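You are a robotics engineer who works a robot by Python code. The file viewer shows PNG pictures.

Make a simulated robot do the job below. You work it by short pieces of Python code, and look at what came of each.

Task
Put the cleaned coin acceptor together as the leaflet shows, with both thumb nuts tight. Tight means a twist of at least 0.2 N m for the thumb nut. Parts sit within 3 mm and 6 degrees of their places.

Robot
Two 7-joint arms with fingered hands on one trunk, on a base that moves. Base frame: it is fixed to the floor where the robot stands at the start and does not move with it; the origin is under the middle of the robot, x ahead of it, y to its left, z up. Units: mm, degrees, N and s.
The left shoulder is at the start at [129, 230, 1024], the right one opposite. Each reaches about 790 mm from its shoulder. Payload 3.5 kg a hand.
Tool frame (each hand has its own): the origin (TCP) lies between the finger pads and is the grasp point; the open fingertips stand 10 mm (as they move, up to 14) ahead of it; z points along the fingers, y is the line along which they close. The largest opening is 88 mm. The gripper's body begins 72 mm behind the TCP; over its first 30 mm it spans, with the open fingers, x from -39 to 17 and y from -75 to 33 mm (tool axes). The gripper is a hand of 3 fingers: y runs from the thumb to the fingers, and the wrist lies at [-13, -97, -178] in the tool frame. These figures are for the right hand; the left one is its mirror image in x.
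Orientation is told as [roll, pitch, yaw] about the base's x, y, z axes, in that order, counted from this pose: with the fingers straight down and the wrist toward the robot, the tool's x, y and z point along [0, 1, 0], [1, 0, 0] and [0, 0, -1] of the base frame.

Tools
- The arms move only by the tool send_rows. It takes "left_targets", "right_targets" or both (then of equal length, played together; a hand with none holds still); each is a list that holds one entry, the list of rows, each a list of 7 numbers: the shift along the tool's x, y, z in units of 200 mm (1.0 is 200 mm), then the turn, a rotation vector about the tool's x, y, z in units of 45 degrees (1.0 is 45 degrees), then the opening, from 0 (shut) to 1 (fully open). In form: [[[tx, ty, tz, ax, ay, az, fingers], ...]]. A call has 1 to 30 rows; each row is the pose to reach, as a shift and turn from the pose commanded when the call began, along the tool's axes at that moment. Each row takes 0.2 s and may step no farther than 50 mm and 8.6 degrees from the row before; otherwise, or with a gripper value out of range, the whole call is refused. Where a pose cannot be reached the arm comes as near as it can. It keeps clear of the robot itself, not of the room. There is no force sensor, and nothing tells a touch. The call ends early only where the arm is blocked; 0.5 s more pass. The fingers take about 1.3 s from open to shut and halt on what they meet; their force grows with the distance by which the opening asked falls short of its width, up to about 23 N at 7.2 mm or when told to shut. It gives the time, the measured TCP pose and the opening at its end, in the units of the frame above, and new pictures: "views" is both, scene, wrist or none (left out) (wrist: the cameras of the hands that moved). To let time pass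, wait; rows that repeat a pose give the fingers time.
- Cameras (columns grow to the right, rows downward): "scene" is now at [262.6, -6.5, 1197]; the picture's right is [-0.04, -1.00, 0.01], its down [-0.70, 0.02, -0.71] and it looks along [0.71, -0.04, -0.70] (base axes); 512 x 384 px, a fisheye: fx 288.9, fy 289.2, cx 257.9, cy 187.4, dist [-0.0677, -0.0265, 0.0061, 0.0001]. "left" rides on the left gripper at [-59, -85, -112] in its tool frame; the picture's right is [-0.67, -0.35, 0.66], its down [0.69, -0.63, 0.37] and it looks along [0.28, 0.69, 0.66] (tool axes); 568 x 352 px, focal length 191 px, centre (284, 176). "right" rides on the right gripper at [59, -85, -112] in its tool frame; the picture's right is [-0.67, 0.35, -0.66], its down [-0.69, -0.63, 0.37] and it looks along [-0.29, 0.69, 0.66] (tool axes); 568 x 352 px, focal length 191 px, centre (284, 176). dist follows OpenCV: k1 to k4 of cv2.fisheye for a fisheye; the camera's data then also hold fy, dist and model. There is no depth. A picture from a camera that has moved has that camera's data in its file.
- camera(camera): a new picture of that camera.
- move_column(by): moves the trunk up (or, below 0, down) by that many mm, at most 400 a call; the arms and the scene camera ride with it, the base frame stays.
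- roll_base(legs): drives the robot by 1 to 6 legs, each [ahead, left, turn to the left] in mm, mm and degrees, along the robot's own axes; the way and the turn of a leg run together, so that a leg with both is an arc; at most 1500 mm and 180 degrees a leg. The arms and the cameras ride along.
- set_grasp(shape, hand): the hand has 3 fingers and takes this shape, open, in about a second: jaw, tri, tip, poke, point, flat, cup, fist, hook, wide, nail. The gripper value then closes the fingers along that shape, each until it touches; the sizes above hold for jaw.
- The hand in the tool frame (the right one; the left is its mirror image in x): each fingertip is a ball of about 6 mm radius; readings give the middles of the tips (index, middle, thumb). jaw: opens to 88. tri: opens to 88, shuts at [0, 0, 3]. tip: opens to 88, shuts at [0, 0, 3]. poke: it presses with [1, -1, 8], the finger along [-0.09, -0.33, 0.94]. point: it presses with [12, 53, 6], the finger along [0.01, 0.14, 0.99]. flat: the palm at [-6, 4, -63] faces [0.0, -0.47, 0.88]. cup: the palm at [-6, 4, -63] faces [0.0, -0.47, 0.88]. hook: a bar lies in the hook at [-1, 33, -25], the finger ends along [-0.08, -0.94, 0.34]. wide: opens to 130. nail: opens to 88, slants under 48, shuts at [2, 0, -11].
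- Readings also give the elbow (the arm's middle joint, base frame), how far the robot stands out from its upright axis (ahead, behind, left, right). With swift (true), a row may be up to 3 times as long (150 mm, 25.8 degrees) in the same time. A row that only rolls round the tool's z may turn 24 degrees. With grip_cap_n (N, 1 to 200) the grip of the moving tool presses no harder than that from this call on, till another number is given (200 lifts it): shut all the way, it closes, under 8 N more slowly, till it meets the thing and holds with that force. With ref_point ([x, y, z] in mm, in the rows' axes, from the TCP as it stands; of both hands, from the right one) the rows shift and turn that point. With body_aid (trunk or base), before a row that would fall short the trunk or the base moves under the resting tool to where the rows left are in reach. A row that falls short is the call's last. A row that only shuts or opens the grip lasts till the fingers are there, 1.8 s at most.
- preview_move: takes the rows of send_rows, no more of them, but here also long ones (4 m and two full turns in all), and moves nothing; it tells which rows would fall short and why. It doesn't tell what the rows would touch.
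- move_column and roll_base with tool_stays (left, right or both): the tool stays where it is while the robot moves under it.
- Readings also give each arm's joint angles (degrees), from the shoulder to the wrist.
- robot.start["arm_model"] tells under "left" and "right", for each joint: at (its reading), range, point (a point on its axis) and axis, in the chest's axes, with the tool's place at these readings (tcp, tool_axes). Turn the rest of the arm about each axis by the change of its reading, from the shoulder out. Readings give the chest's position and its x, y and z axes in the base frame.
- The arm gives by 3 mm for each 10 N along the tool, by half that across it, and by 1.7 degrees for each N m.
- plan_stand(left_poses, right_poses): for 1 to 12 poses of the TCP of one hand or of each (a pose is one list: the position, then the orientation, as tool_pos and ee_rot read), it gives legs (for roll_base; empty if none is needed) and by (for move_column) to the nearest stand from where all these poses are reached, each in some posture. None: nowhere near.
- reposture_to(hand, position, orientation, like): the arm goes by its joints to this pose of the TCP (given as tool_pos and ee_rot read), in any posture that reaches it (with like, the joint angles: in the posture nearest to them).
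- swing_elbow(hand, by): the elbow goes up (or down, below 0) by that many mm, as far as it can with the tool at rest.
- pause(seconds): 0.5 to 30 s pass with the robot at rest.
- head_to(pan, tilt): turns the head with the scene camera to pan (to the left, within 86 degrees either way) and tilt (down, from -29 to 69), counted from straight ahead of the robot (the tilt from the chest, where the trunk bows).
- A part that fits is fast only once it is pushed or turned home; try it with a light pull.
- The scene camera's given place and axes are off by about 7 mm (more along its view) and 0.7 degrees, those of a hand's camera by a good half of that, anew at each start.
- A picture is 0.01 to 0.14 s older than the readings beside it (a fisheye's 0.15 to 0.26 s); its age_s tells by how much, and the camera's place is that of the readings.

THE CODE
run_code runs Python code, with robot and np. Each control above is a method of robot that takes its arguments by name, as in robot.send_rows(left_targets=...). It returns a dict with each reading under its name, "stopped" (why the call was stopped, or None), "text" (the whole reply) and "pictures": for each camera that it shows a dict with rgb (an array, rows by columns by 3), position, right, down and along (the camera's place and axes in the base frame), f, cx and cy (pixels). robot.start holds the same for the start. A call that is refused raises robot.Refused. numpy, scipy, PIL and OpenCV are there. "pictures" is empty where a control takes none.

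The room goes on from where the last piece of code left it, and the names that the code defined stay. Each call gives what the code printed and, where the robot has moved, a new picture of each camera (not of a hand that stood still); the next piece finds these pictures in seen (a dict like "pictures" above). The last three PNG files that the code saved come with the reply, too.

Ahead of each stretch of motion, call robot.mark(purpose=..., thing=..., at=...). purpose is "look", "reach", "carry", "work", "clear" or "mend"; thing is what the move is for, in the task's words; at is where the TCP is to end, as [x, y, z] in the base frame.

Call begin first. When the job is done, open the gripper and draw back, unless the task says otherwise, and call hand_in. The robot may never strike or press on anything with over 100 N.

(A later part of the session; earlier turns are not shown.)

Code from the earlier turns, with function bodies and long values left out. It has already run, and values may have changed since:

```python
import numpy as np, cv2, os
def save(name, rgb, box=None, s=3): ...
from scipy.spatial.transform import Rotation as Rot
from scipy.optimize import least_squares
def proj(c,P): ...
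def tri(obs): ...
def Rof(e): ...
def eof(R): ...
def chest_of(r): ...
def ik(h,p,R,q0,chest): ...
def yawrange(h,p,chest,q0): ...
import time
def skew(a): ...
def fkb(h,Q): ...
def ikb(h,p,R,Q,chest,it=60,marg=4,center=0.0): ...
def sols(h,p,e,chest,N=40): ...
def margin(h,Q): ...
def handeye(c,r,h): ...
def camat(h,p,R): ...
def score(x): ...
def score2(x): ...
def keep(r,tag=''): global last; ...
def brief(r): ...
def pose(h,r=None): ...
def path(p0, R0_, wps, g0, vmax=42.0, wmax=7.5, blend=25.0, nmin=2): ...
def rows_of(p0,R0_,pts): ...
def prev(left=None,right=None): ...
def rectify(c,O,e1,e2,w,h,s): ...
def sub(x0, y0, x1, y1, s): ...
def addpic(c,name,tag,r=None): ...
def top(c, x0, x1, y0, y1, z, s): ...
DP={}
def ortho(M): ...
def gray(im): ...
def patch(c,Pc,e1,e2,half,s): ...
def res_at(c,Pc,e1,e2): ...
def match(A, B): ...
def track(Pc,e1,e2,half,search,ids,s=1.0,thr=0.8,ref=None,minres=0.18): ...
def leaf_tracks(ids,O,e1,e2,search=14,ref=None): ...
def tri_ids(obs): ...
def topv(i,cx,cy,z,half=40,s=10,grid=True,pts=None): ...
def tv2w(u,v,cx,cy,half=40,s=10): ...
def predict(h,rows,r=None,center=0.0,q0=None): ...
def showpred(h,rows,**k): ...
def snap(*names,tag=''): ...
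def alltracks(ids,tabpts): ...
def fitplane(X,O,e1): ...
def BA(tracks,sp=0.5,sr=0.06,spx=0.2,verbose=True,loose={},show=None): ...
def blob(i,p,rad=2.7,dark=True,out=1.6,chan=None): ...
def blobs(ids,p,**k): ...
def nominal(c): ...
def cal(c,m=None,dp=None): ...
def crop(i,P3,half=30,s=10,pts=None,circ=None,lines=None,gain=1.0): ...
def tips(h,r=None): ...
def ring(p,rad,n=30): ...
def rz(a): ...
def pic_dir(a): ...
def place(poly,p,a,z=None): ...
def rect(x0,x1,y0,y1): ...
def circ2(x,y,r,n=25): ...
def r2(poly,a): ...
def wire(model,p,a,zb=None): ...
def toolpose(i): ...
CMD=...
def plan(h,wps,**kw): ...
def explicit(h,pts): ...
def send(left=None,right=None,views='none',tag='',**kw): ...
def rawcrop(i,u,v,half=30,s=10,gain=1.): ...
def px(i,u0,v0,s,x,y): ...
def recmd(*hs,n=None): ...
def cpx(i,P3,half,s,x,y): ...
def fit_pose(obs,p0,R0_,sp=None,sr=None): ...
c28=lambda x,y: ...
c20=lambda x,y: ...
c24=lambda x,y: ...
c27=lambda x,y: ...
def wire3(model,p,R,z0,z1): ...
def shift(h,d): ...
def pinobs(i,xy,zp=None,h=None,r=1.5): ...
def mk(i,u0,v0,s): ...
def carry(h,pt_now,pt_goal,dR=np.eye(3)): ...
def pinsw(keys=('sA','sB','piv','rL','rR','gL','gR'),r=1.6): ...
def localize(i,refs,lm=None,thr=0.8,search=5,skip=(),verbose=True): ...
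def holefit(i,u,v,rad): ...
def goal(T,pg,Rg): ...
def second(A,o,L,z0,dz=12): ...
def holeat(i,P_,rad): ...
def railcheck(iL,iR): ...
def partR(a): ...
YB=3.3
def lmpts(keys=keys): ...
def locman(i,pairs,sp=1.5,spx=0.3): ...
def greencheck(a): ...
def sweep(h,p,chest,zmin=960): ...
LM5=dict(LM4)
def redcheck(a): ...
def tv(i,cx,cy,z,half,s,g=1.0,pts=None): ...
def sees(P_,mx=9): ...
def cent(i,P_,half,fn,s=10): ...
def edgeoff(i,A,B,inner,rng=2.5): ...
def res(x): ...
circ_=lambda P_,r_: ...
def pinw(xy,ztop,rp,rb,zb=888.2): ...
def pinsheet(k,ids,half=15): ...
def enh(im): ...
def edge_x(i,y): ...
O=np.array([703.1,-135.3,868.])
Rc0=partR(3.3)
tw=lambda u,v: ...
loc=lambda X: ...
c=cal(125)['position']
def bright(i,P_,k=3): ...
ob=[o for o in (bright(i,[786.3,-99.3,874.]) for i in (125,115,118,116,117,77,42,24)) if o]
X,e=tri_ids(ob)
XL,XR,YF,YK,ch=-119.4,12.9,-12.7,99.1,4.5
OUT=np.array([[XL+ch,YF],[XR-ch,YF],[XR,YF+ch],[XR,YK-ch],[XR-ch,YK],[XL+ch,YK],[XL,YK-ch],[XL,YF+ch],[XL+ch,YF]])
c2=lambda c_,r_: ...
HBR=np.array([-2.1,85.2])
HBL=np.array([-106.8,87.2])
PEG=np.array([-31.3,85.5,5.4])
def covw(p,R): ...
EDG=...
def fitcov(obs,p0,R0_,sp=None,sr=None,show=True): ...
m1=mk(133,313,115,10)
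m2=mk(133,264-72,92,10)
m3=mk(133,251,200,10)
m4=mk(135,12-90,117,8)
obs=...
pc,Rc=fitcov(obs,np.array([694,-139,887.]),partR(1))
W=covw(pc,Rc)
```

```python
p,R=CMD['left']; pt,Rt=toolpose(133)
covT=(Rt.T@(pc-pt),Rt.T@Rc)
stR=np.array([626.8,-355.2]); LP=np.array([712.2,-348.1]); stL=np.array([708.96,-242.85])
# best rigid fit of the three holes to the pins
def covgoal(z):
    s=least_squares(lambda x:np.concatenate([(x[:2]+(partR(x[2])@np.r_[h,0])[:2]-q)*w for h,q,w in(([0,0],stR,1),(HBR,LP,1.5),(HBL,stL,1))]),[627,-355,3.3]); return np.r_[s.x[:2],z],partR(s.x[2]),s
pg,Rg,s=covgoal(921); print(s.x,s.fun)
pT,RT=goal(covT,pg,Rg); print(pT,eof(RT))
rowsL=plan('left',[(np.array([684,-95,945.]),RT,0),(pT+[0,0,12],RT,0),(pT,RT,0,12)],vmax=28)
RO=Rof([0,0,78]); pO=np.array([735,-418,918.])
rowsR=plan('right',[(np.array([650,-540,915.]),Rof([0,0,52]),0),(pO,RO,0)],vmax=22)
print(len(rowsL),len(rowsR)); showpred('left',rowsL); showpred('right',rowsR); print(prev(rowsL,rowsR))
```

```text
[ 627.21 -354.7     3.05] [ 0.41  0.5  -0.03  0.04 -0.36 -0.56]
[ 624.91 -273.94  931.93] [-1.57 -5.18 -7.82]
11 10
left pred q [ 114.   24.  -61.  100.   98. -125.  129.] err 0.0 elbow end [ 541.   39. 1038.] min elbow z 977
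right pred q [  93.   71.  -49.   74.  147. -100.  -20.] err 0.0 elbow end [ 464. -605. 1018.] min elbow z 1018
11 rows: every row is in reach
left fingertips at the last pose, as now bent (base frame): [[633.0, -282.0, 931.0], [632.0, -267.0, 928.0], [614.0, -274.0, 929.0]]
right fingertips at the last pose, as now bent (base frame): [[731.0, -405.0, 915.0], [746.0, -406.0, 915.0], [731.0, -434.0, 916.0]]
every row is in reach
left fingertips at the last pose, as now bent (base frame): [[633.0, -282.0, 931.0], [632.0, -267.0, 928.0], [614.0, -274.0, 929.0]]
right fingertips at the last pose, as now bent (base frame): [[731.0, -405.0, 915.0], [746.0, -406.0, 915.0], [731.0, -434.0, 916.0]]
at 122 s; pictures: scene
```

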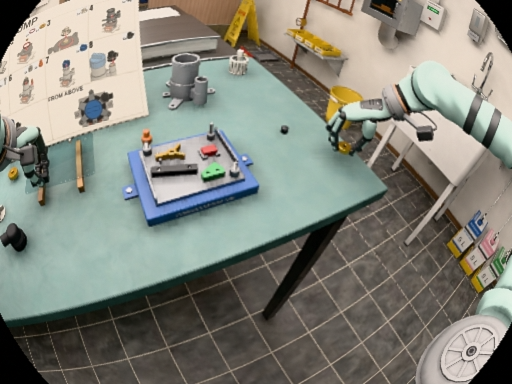

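```python
pg,Rg,s=covgoal(925); pT,RT=goal(covT,pg,Rg)
rowsL=plan('left',[(np.array([684,-95,945.]),RT,0),(pT+[0,0,10],RT,0),(pT,RT,0,10)],vmax=24)
r=send(left=rowsL,right=rowsR,grip_cap_n=16)
time.sleep(0.3)
a=snap('left','right','scene')
localize(a[2],[135,132,127],LM5); localize(a[0],[62,54,68,122],LM5,thr=0.7); localize(a[1],[78,69,63,119],LM5,thr=0.7)
pt,Rt=toolpose(a[0]); pc=pt+Rt@covT[0]; Rc=Rt@covT[1]; W=covw(pc,Rc)
save('a.png',np.hstack([crop(a[0],pc+[35,45,0],90,4,gain=1.2,lines=W),crop(a[2],pc+[35,45,0],45,8,lines=W)]),None,1)
save('b.png',np.hstack([crop(a[1],pc+[35,25,0],90,4,gain=1.0,lines=W),crop(a[1],pc+[35,25,0],90,4)]),None,1)
```

```text
t 125.1 stopped None chest [184.7, -166.0, 997.2]
  left cmd [ 624.9 -273.9  935.9] [-1.6 -5.2 -7.8] read-cmd [-1.1 -0.4  0.4] [ 0.15 -0.14 -0.06] gap 9.6 elb [537.3, 37.7, 1040.9] 
    q [115.3, 23.7, -60.6, 100.0, 99.3, -125.8, 129.8] tips [[-5.1, 8.7, 2.2], [8.6, 6.9, 4.0], [-0.7, -11.0, 2.5]]
  right cmd [ 735. -418.  918.] [ 0.  0. 78.] read-cmd [ 1.3 -2.2 -0.5] [0.02 0.1  0.1 ] gap 16.1 elb [460.5, -605.1, 1022.6] 
    q [93.4, 71.1, -50.7, 74.5, 147.9, -99.2, -19.8] tips [[5.4, 12.3, 2.8], [-9.8, 14.4, 2.8], [1.2, -16.0, 2.3]]
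snap {'left': 136, 'right': 137, 'scene': 138}
138 scene dp [-0.34 -0.12 -0.27  0.02  0.01 -0.01] {'tabL': 0.2, 'tabR': 0.3, 'bFL': 0.1, 'bFR': 0.1, 'pFR': 0.1, 'bBL': 0.1, 'pFL': 0.0, 'stRtop': 0.3, 'bossR': 0.2, 'gLh': 0.2, 'gRh': 0.1}
136 left dp [-1.06 -0.55  0.75  0.   -0.01 -0.03] {'tabL': 0.1, 'tabR': 1.2, 'bFR': 1.5, 'pFR': 0.1, 'long': 0.3, 'pFL': 0.7, 'bossR': 0.1, 'rRh': 0.6, 'pivh': 0.2}
   tool [ 625.03 -274.06  936.88] [-1.36 -5.36 -7.87] tool-cmd [ 0.12 -0.12  0.95]
137 right dp [-0.78 -1.85 -0.02  0.01 -0.01 -0.01] {'tabR': 0.2, 'bFR': 1.7, 'pFR': 0.3, 'long': 0.3, 'stL': 0.2, 'pFL': 0.5, 'knob': 0.8, 'stRtop': 0.7, 'bossR': 0.1, 'gLh': 0.3, 'gRh': 0.5, 'rLh': 0.2, 'rRh': 0.2, 'sB': 0.0}
   tool [ 734.53 -418.78  917.64] [ 0.15  0.01 78.07] tool-cmd [-0.47 -0.78 -0.36]
at 125 s; pictures: scene, right, left, a.png, b.png
```

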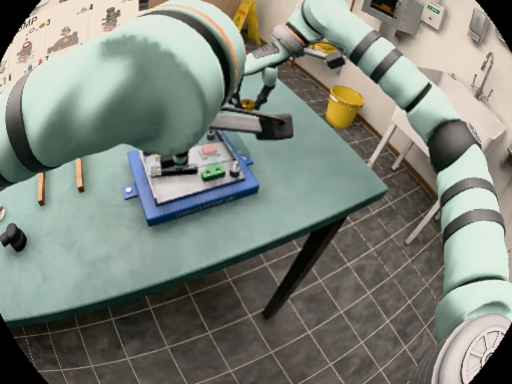

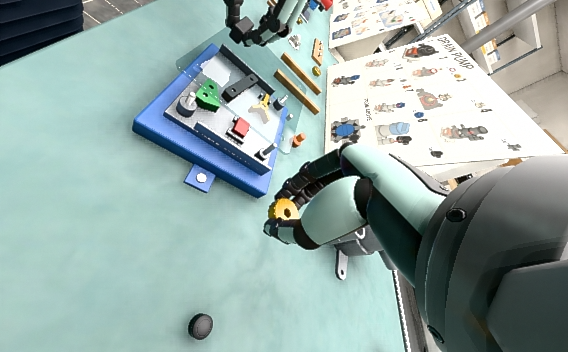

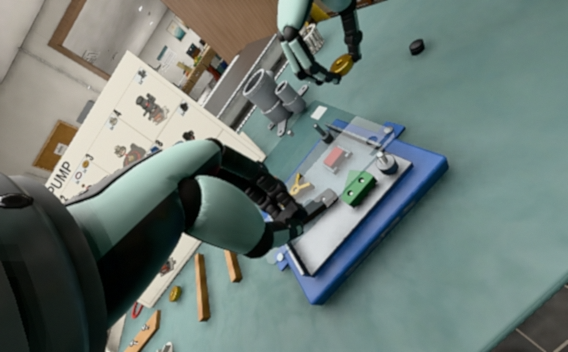

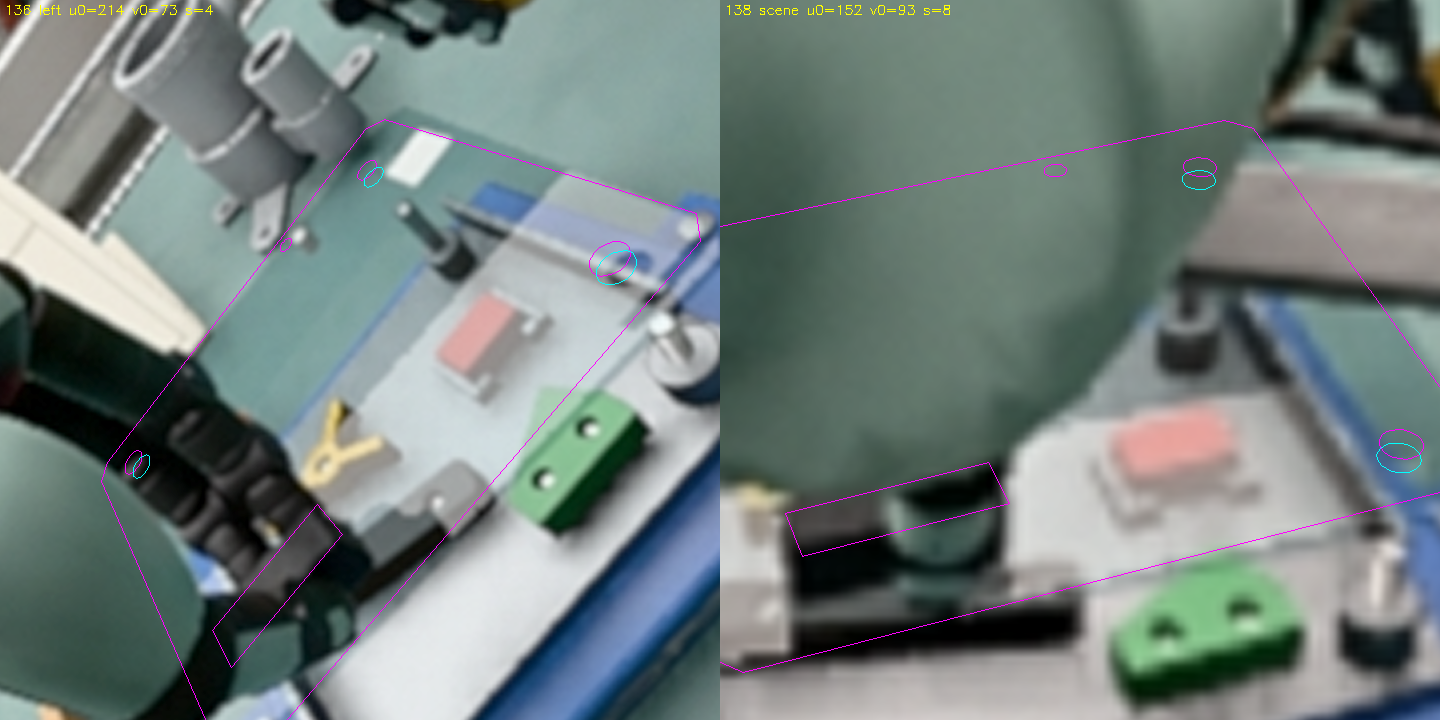

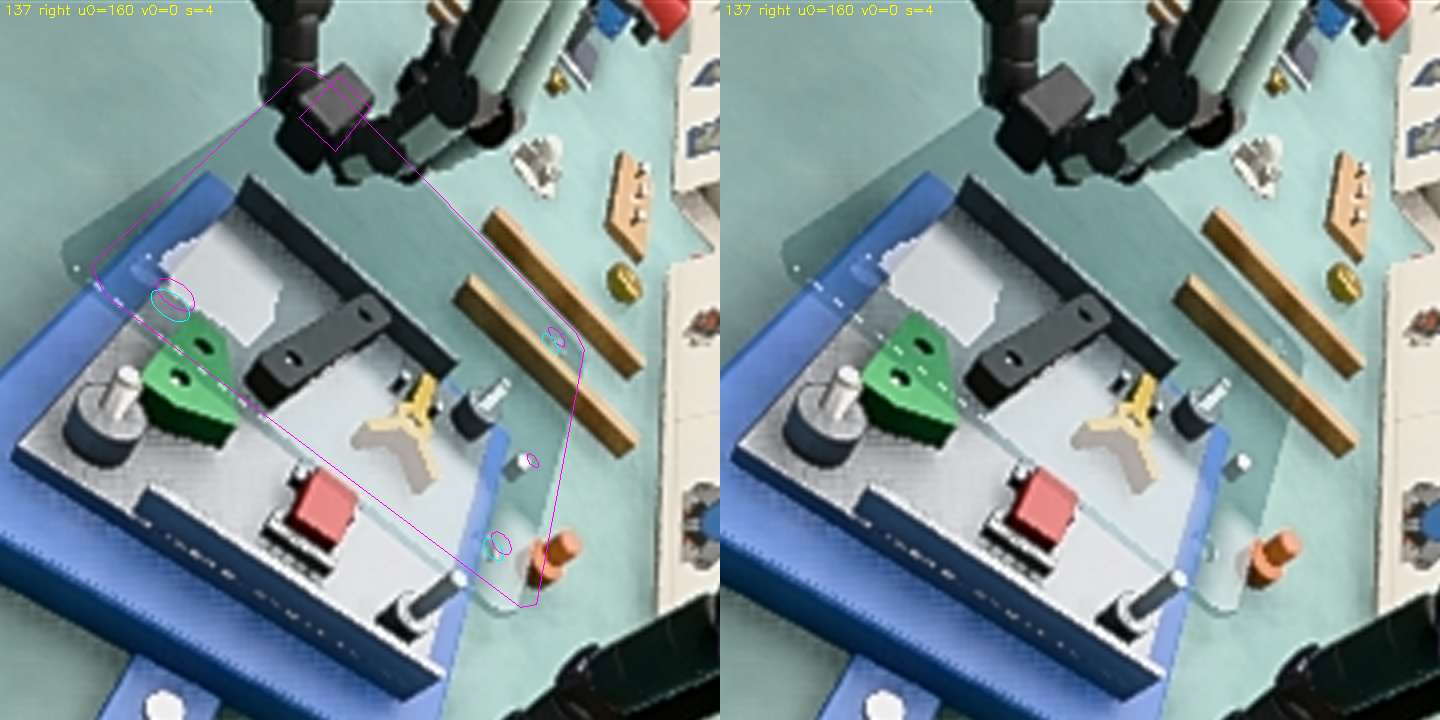

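```python
def sheet(a,pc,Rc,W=None,name='a.png'):
    f=lambda q:pc+Rc@np.array(q,float)
    A=[crop(a[0],f([-5,0,0]),30,8,gain=1.1,lines=W),crop(a[0],f([-12,80,0]),30,8,gain=1.2,lines=W),crop(a[0],f([-90,-8,0]),40,6,gain=1.3,lines=W)]
    B=[crop(a[1],f([0,0,0]),30,8,lines=W),crop(a[1],f([-8,86,0]),30,8,lines=W),crop(a[1],f([-100,80,0]),30,8,lines=W)]
    C_=[crop(a[2],f([-15,5,0]),30,8,lines=W),crop(a[2],f([-95,0,0]),30,8,lines=W),crop(a[1],f([-70,0,0]),30,8,gain=1.3,lines=W)]
    for im in A+B+C_:
        im[:16,:230]=(im[:16,:230]*0.35).astype(np.uint8)
    save(name,np.vstack([np.hstack(A),np.hstack(B),np.hstack(C_)]),None,1)
    out=[]
    for k,(i,q,h,s_) in enumerate([(a[0],[-5,0,0],30,8),(a[0],[-12,80,0],30,8),(a[0],[-90,-8,0],40,6),(a[1],[0,0,0],30,8),(a[1],[-8,86,0],30,8),(a[1],[-100,80,0],30,8),(a[2],[-15,5,0],30,8),(a[2],[-95,0,0],30,8),(a[1],[-70,0,0],30,8)]):
        u,v=proj(cal(i),f(q))[0]; out.append(mk(i,int(round(u))-h-(k%3)*480/s_,int(round(v))-h-(k//3)*480/s_,s_))
    return out
M=sheet(a,pc,Rc)
```

```text
at 125 s; pictures: a.png
```

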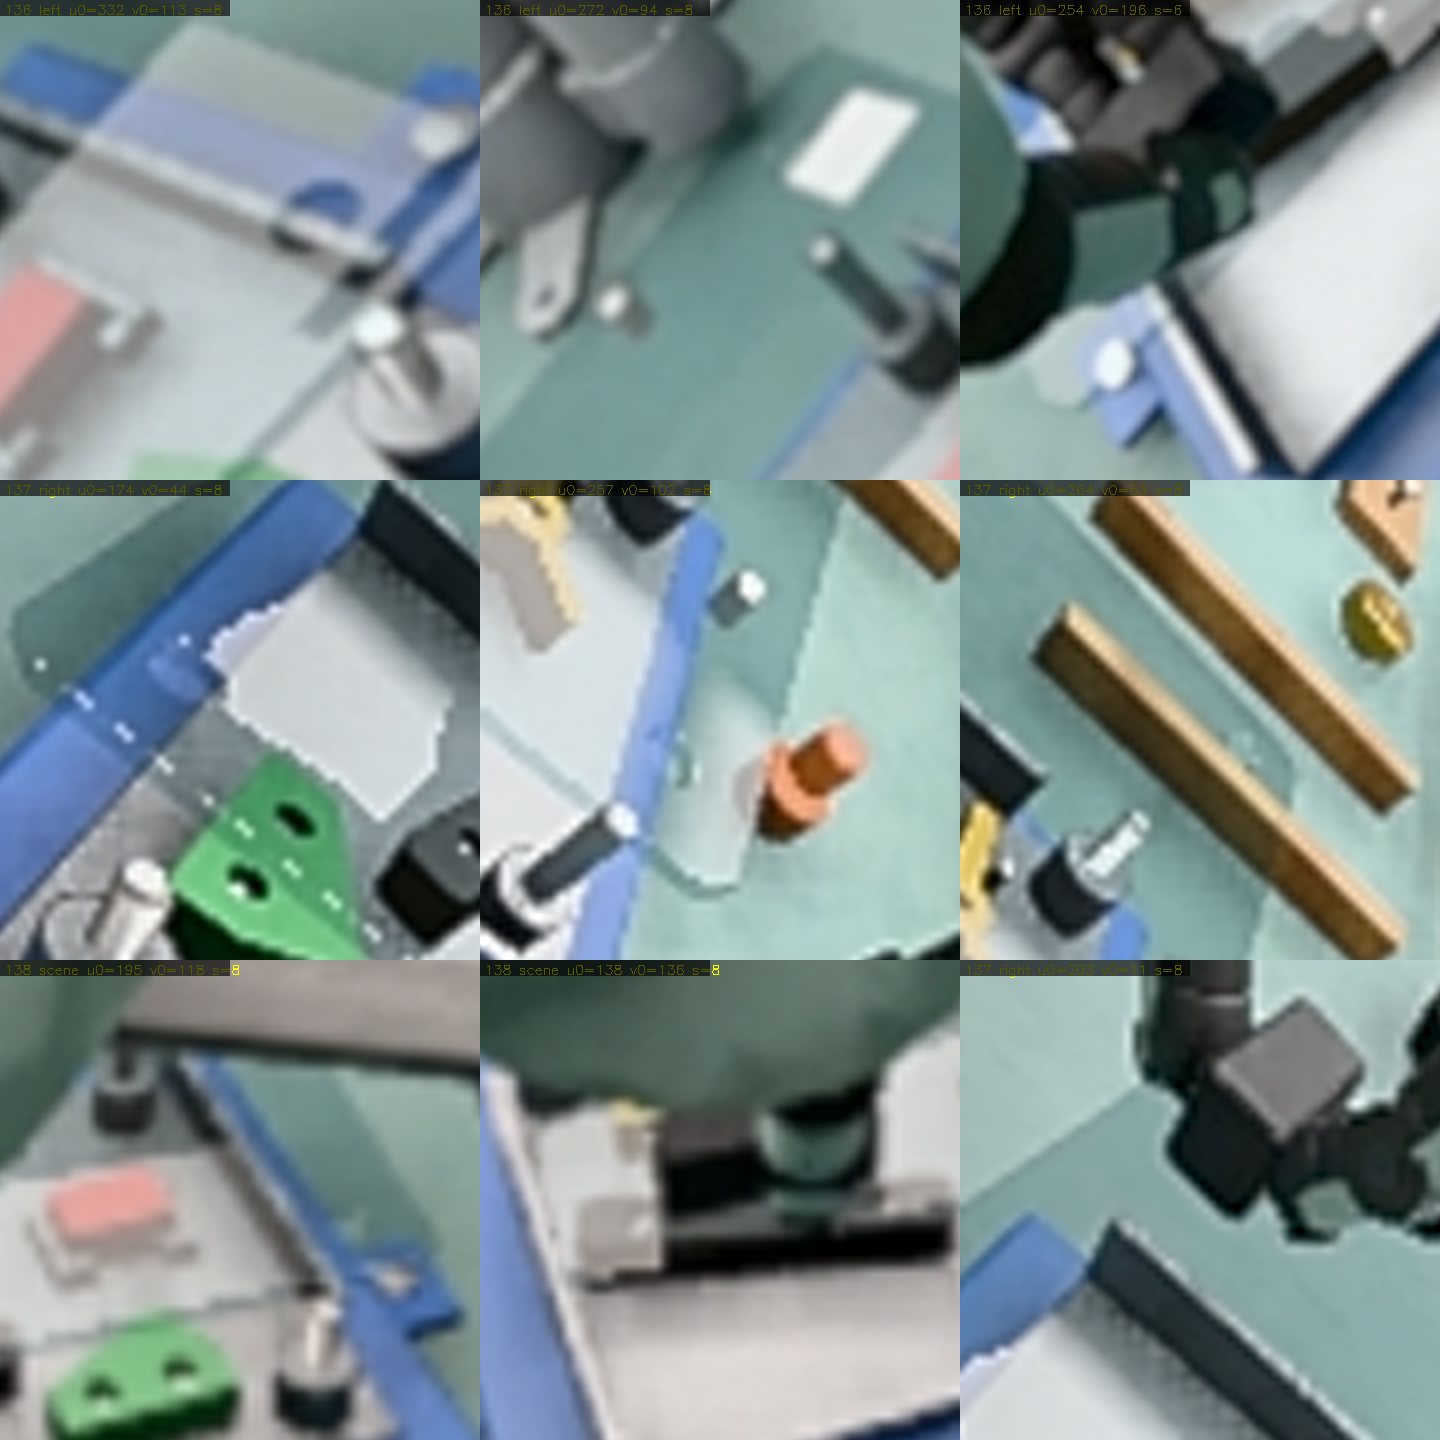

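```python
obs=[((0,0,0),M[0](318,218)),('R',M[0](200,22)),('R',M[0](400,95)),('F',M[0](250,445)),(PEG,M[1](613,302)),('R',M[1](830,45)),('R',M[1](950,85)),((-69.2,-3.1,0),M[2](1279,100)),((XL+ch,YF,-1),M[2](1060,405)),
((0,0,-1.5),M[3](178,670)),('Fb',M[3](150,510)),('Fb',M[3](30,605)),(PEG,M[4](751,587)),((HBR[0],HBR[1],0),M[4](680,762)),('B',M[4](838,510)),('B',M[4](778,722)),('R',M[4](560,765)),('L',M[5](1020,510)),('L',M[5](1270,728)),('B',M[5](1265,900)),
('Ft',M[6](100,1325)),('Ft',M[6](280,1288)),('R',M[6](345,1090)),('R',M[6](430,1230)),('Fb',M[8](1100,1110))]
pc2,Rc2=fitcov(obs,pc,Rc)
def covrep(pc,Rc):
    print('rot',Rot.from_matrix(Rc@Rg.T).as_rotvec(degrees=True))
    for k,h,q in(('FR',[0,0],stR),('BR',HBR,LP),('BL',HBL,stL)):
        X=pc+Rc@np.r_[h,-3]; print(k,'hole-pin',X[:2]-q,'z bottom',X[2].round(1))
covrep(pc2,Rc2)
print('in hand change',Rot.from_matrix(Rc2@Rc.T).as_rotvec(degrees=True))
M=sheet(a,pc,Rc,covw(pc2,Rc2))
```

```text
res [-1.5 -0.3 -0.5 -0.  -1.   1.  -0.3 -0.2  0.5 -0.5 -0.3  2.5 -0.1  1.6  0.1  0.9 -0.9 -0.8  0.4 -1.7 -1.6  0.2 -0.1 -0.1  4.  -0.7 -0.1  0.  -0.1 -0.1 -0.3
  0.9] sd [0.09 0.1  0.12 0.12 0.12 0.09]
rot [-0.08  0.67 -3.95]
FR hole-pin [-4.99  1.17] z bottom 924.1
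BR hole-pin [-5.17 -5.17] z bottom 923.1
BL hole-pin [ 1.72 -5.76] z bottom 922.9
in hand change [-0.25  0.88 -3.93]
at 125 s; pictures: a.png
```

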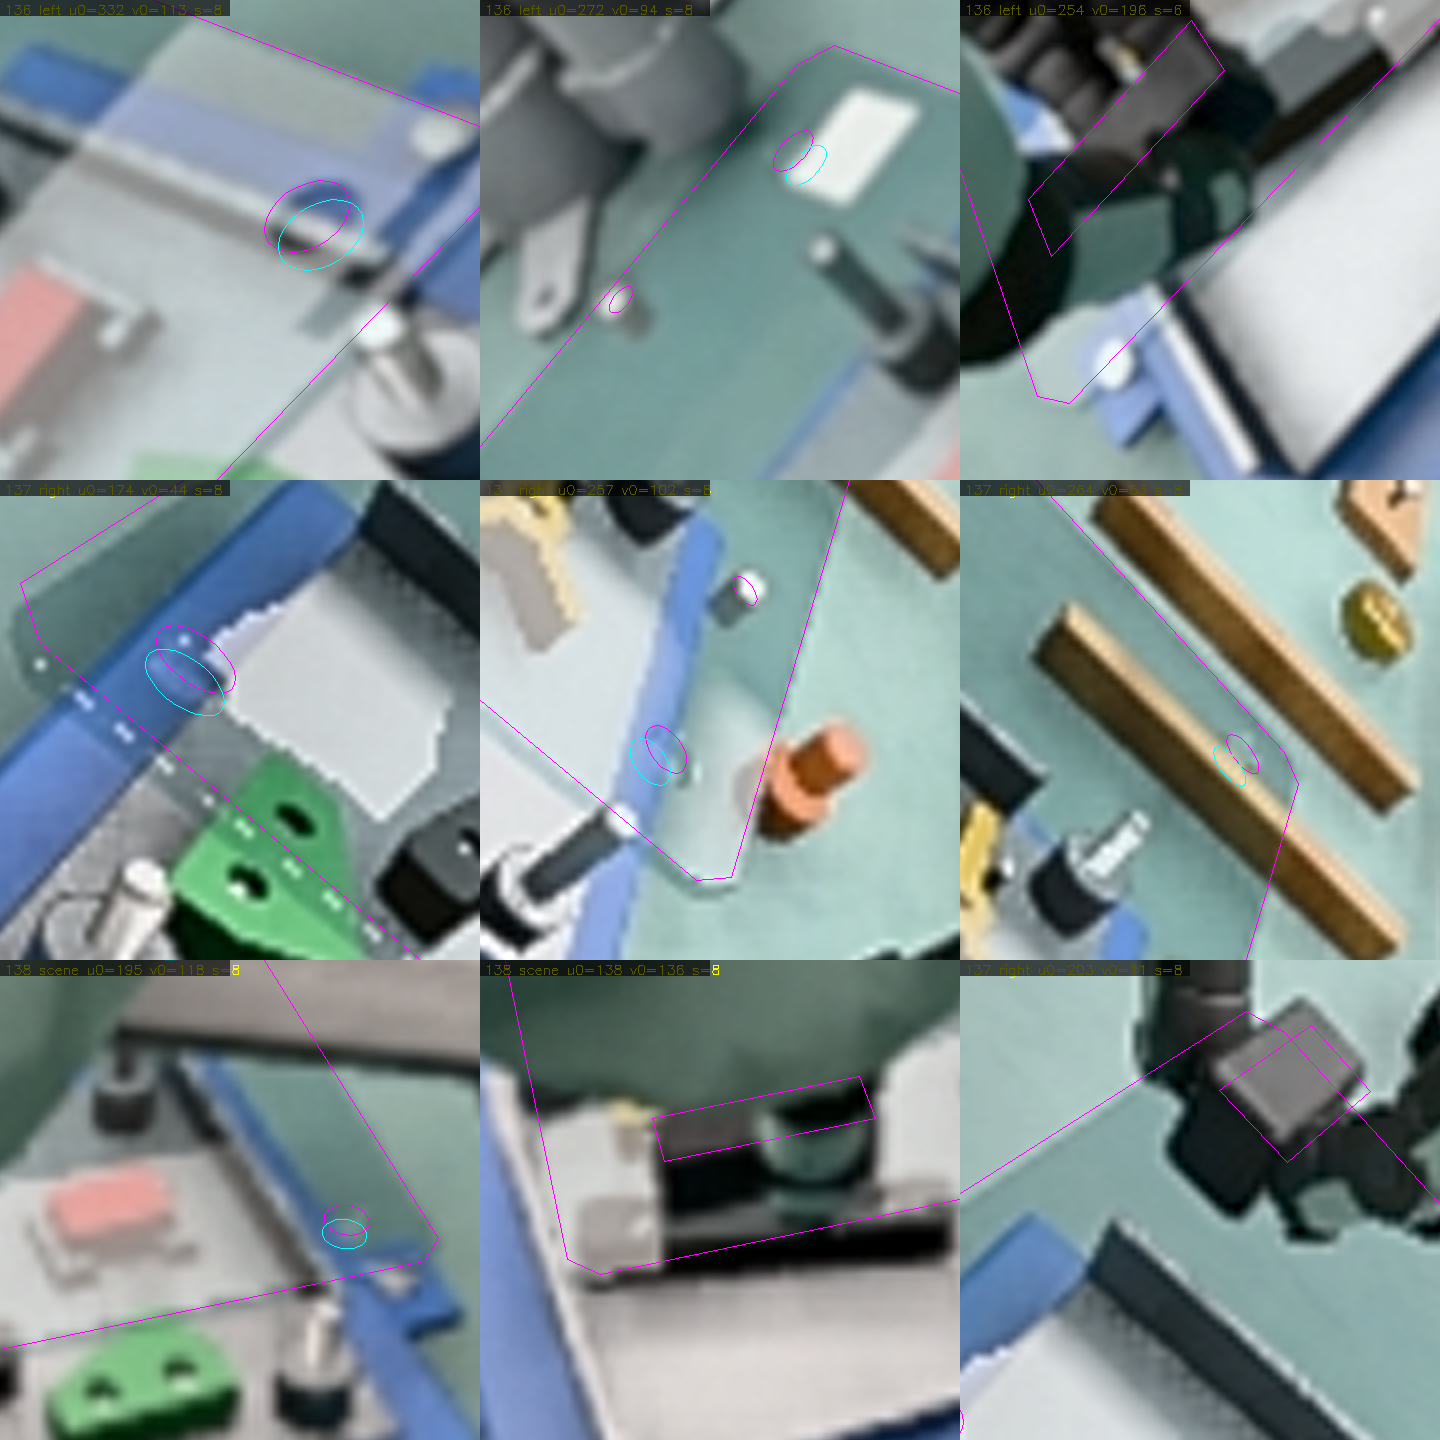

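```python
b=snap('left'); time.sleep(1.5); b2=snap('left')
pegw=pc2+Rc2@PEG
for i in (136,b[0],b2[0]):
    DP[i]=DP[136]; print(i,bright(i,pegw))
print('peg',tri_ids([M[1](613,302),M[4](751,587)]),pegw)
print('long',tri_ids([M[1](824,249),M[4](621,820)]),LP)
print('stR',tri_ids([M[0](378,327),M[3](146,876),M[6](325,1308)]),stR)
print('FR',tri_ids([M[0](318,218),M[3](186,660)]),pc2)
print('BR',tri_ids([M[1](790,152),M[4](680,762)]),pc2+Rc2@np.r_[HBR,0])
print('BRcorner',tri_ids([M[1](828,44),M[4](703,882)]),pc2+Rc2@np.r_[XR,YK-ch,0])
X=pc2+Rc2@np.r_[HBR,0]
A=crop(136,X,15,24,gain=1.2); B=crop(137,X,15,24); C_=crop(136,pc2,15,24); D=crop(137,pc2,15,24)
save('a.png',np.vstack([np.hstack([enh(A),enh(B)]),np.hstack([C_,D])]),None,1)
```

```text
snap {'left': 139}
snap {'left': 140}
136 (136, np.float64(288.46653144016227), np.float64(131.86612576064908))
139 (139, np.float64(288.4650205761317), np.float64(131.8724279835391))
140 (140, np.float64(288.46153846153845), np.float64(131.85862785862787))
peg (array([ 708.36, -323.12,  931.85]), [array([-0., -0.]), array([-0.,  0.])]) [ 707.89 -324.07  931.45]
long (array([ 712.58, -348.3 ,  908.36]), [array([-0.2, -0. ]), array([-0.2,  0. ])]) [ 712.2 -348.1]
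stR (array([ 626.75, -355.45,  901.88]), [array([ 0.2, -0.1]), array([ 0.5, -0. ]), array([0.1, 0.2])]) [ 626.8 -355.2]
FR (array([ 621.2 , -354.46,  926.54]), [array([-0., -0.]), array([-0., -0.])]) [ 621.85 -354.02  927.08]
BR (array([ 709.35, -353.12,  925.33]), [array([-0.4, -0.1]), array([-0.5,  0.1])]) [ 707.07 -353.26  926.09]
BRcorner (array([ 717.11, -368.12,  926.22]), [array([0.1, 0. ]), array([ 0.1, -0. ])]) [ 716.23 -368.41  925.99]
at 125 s; pictures: a.png
```

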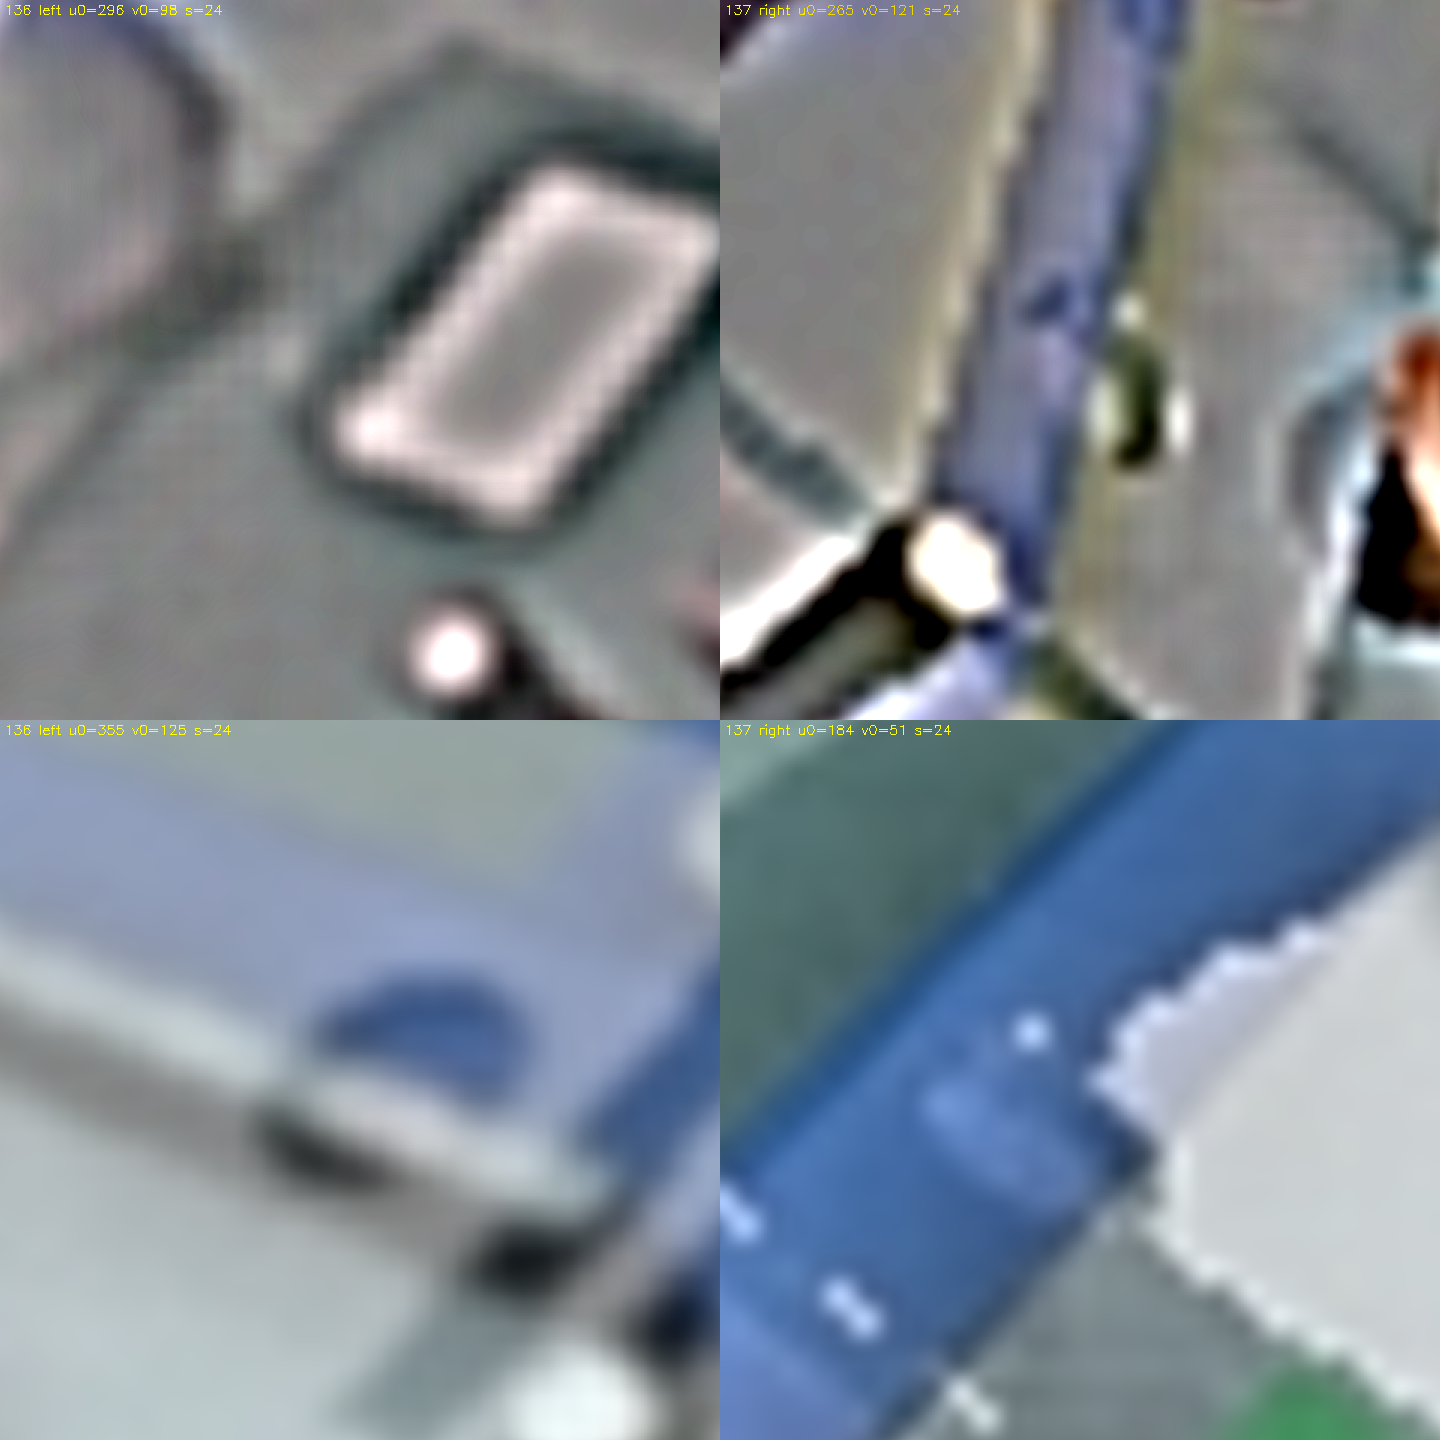

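```python
k_=1.014
XL,XR,YF,YK=np.array([-119.4,12.9,-12.7,99.1])*k_
OUT=np.array([[XL+ch,YF],[XR-ch,YF],[XR,YF+ch],[XR,YK-ch],[XR-ch,YK],[XL+ch,YK],[XL,YK-ch],[XL,YF+ch],[XL+ch,YF]])
HBR=np.array([-2.1,86.0]); HBL=np.array([-107.6,88.0]); PEG=np.array([-31.8,86.6,5.4]); HND=np.array([-70.1,-3.1,0])
EDG={'F':([XL,YF,-1],[XR,YF,-1]),'R':([XR,YF,0],[XR,YK,0]),'L':([XL,YF,0],[XL,YK,0]),'B':([XL,YK,0],[XR,YK,0]),'Rb':([XR,YF,-3],[XR,YK,-3]),'Lb':([XL,YF,-3],[XL,YK,-3]),'Fb':([XL,YF,-3],[XR,YF,-3]),'Ft':([XL,YF,0],[XR,YF,0])}
obs=[((0,0,0),(136,355+395/24,125+(1083-720)/24)),('R',M[0](200,22)),('R',M[0](400,95)),('F',M[0](250,445)),(PEG,M[1](613,302)),('R',M[1](830,45)),('R',M[1](950,85)),(HND,M[2](1279,100)),((XL+ch,YF,-1),M[2](1060,405)),
((0,0,-1.5),(137,184+(1010-720)/24,51+(1145-720)/24)),('Fb',M[3](150,510)),('Fb',M[3](30,605)),('Rb',M[3](40,698)),(PEG,M[4](751,587)),((HBR[0],HBR[1],0),(137,280.5,136.9)),('B',M[4](838,510)),('B',M[4](778,722)),('R',M[4](560,765)),('L',M[5](1020,510)),('L',M[5](1270,728)),('B',M[5](1265,900)),
('Ft',M[6](100,1325)),('Ft',M[6](280,1288)),('R',M[6](345,1090)),('R',M[6](430,1230)),('Fb',M[8](1100,1110))]
pc2,Rc2=fitcov(obs,pc,Rc); pg,Rg,s=covgoal(921); print(s.x,s.fun); covrep(pc2,Rc2)
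_=sheet(a,pc,Rc,covw(pc2,Rc2))
```

```text
res [-0.6 -0.2 -0.8 -0.5 -1.5  0.9  0.  -0.2  0.4 -0.6  0.4  1.9  1.5  1.4 -0.1  1.  -0.7  1.1 -0.4  1.5 -0.2 -0.2  0.7  0.6 -1.1  4.  -0.8  0.4 -0.3 -0.4 -0.2
 -0.5  0.7] sd [0.09 0.09 0.11 0.11 0.11 0.09]
[ 626.62 -354.94    3.07] [-0.18  0.26  0.27 -0.21 -0.22  0.06]
rot [-0.04  0.9  -3.81]
FR hole-pin [-4.9   0.78] z bottom 923.6
BR hole-pin [-4.29 -5.34] z bottom 922.2
BL hole-pin [ 2.32 -5.12] z bottom 922.2
at 125 s; pictures: a.png
```

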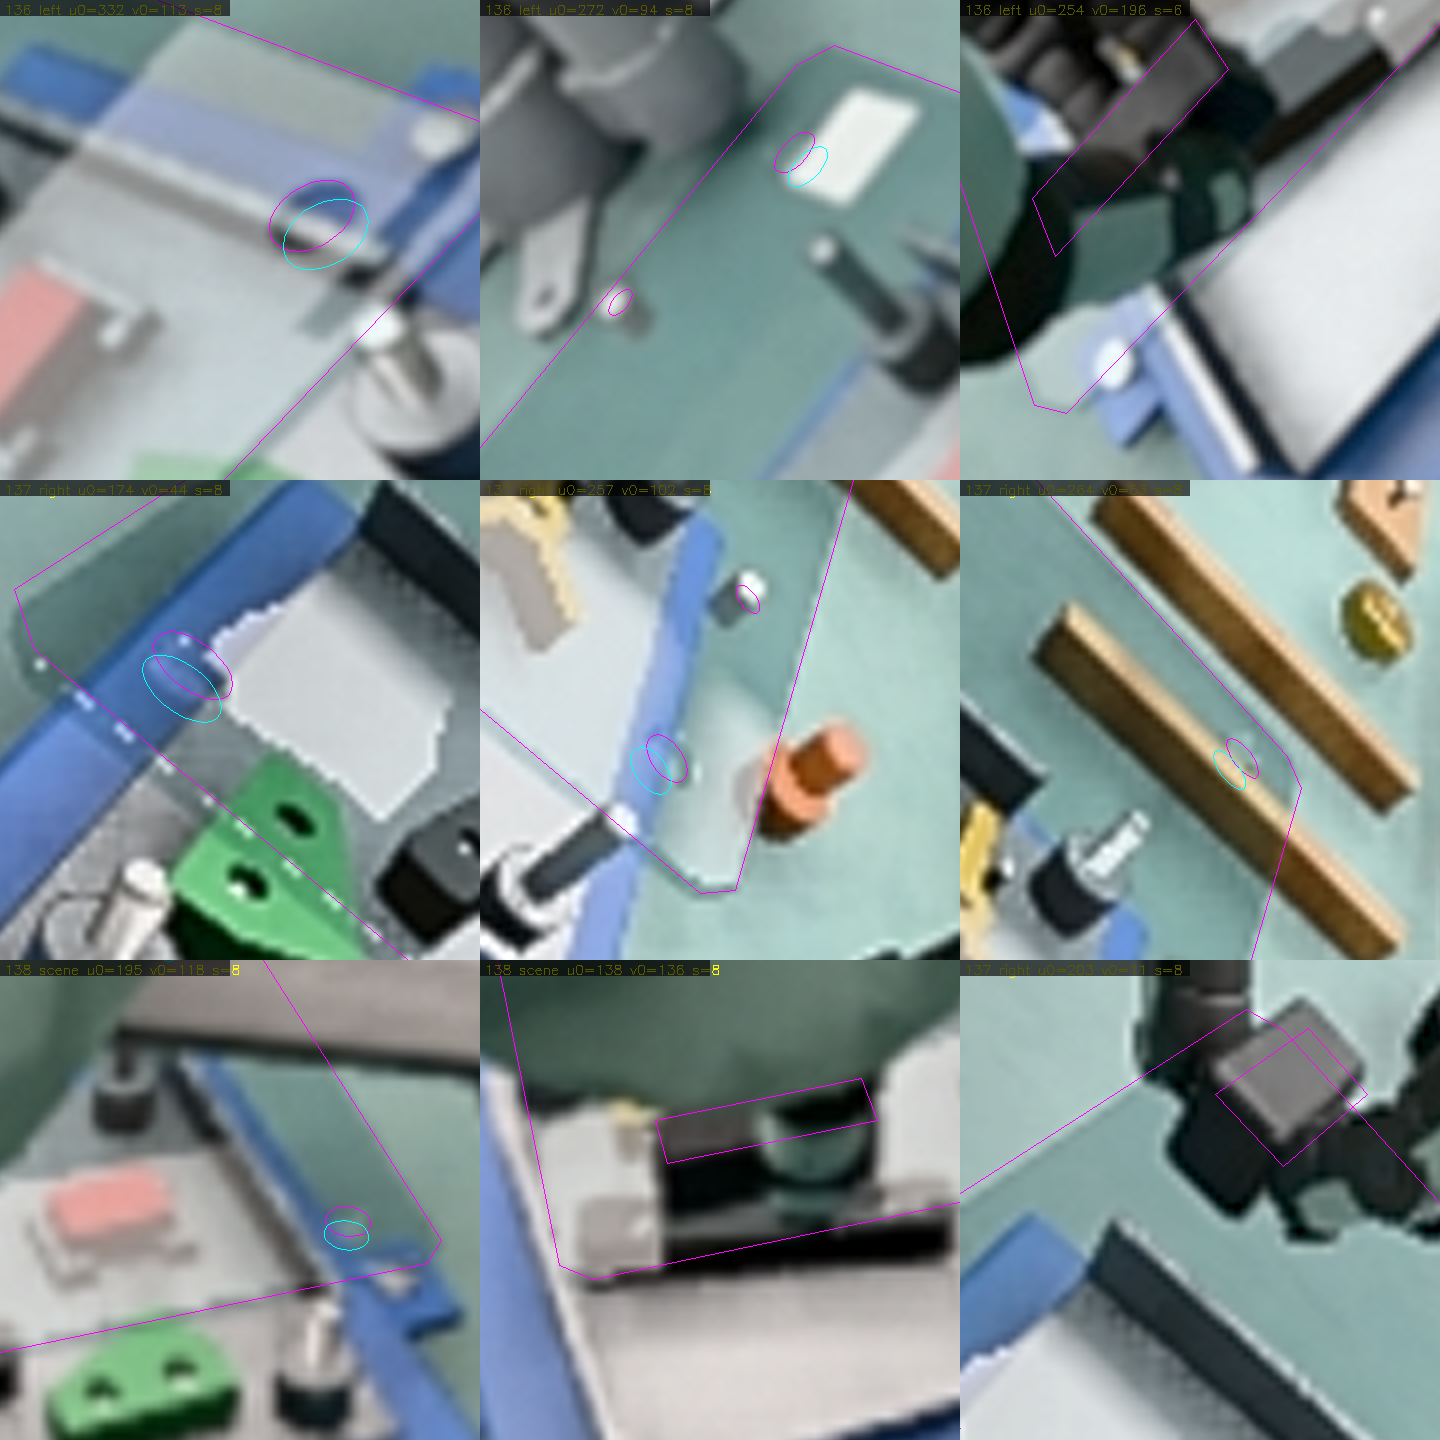

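```python
obs2=[o for k,o in enumerate(obs) if k!=18]
pc2,Rc2=fitcov(obs2,pc,Rc); covrep(pc2,Rc2)
def covmove(pc,Rc,z,frac=1.0):
    pg,Rg,_=covgoal(z); dR=Rg@Rc.T; return carry('left',pc,pg,dR)
pT,RT=covmove(pc2,Rc2,915.2); print(pT,eof(RT))
p,R=CMD['left']; from scipy.spatial.transform import Slerp
def interp(p0,R0_,p1,R1,ts,g):
    sl=Slerp([0,1],Rot.from_matrix([R0_,R1])); return [(p0+(p1-p0)*t,sl(t).as_matrix(),g) for t in ts]
rowsL=explicit('left',interp(p,R,pT,RT,[0.15,0.4,0.65,0.87,1.0],0))
r=send(left=rowsL,grip_cap_n=16)
time.sleep(0.3)
a=snap('left','right','scene')
localize(a[2],[138,135,132],LM5); localize(a[0],[136,62,54,68],LM5,thr=0.7); localize(a[1],[137,78,69],LM5,thr=0.7)
pc,Rc=covgoal(915.2)[:2]
M=sheet(a,pc,Rc); _=sheet(a,pc,Rc,covw(pc,Rc),'b.png')
```

```text
res [-0.3 -0.4 -0.7 -0.6 -1.5  0.6 -0.1  0.2  0.7 -1.   0.1  0.7  1.5  1.2  0.   0.7 -0.6  0.6 -0.2  1.  -0.2 -0.3  1.   0.7 -1.2  0.7  0.7 -0.1 -0.4 -0.1 -0.5
 -0.2] sd [0.09 0.1  0.11 0.13 0.11 0.09]
rot [ 0.9   0.89 -3.58]
FR hole-pin [-4.94  0.64] z bottom 923.5
BR hole-pin [-4.33 -5.11] z bottom 922.2
BL hole-pin [ 1.86 -4.9 ] z bottom 923.9
[ 624.45 -274.11  923.37] [-2.38 -6.16 -4.17]
t 126.5 stopped None chest [184.6, -166.1, 997.2]
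  left cmd [ 624.4 -274.1  923.4] [-2.4 -6.2 -4.2] read-cmd [ 1.3  0.1 -0.4] [0.28 0.04 0.2 ] gap 9.6 elb [539.3, 31.4, 1040.0] 
    q [115.3, 23.1, -63.4, 100.4, 98.4, -126.4, 135.6] tips [[-5.1, 8.7, 2.2], [8.6, 6.9, 4.0], [-0.7, -11.0, 2.5]]
snap {'left': 141, 'right': 142, 'scene': 143}
143 scene dp [-0.39 -0.26 -0.42  0.02  0.01 -0.02] {'tabL': 0.1, 'tabR': 0.2, 'bFL': 0.2, 'bFR': 0.1, 'pFR': 0.1, 'pFL': 0.1, 'bossR': 0.1, 'gLh': 0.3, 'gRh': 0.2}
141 left dp [ 0.61 -0.2  -0.36  0.01 -0.03 -0.01] {'tabL': 0.6, 'tabR': 1.2, 'bFL': 0.1, 'bFR': 0.3, 'pFR': 0.0, 'long': 0.3, 'pFL': 0.4, 'stRtop': 0.2, 'bossR': 0.2, 'gLh': 0.4, 'gRh': 0.2, 'rRh': 0.5}
   tool [ 625.26 -274.83  923.  ] [-2.05 -6.23 -4.04] tool-cmd [ 0.82 -0.72 -0.36]
142 right dp [-0.97 -1.92 -0.02  0.01  0.   -0.02] {'tabL': 0.0, 'tabR': 0.1, 'bFR': 0.1, 'pFR': 0.0, 'long': 0.2, 'stL': 0.0, 'bBL': 0.1, 'pFL': 0.1, 'knob': 0.5, 'stRtop': 0.0, 'bossR': 0.0, 'gRh': 0.0, 'rLh': 0.1, 'rRh': 0.2, 'pivh': 0.3, 'sB': 0.1}
   tool [ 734.29 -418.86  917.54] [ 0.14 -0.   78.07] tool-cmd [-0.71 -0.86 -0.46]
at 126 s; pictures: scene, left, a.png, b.png
```

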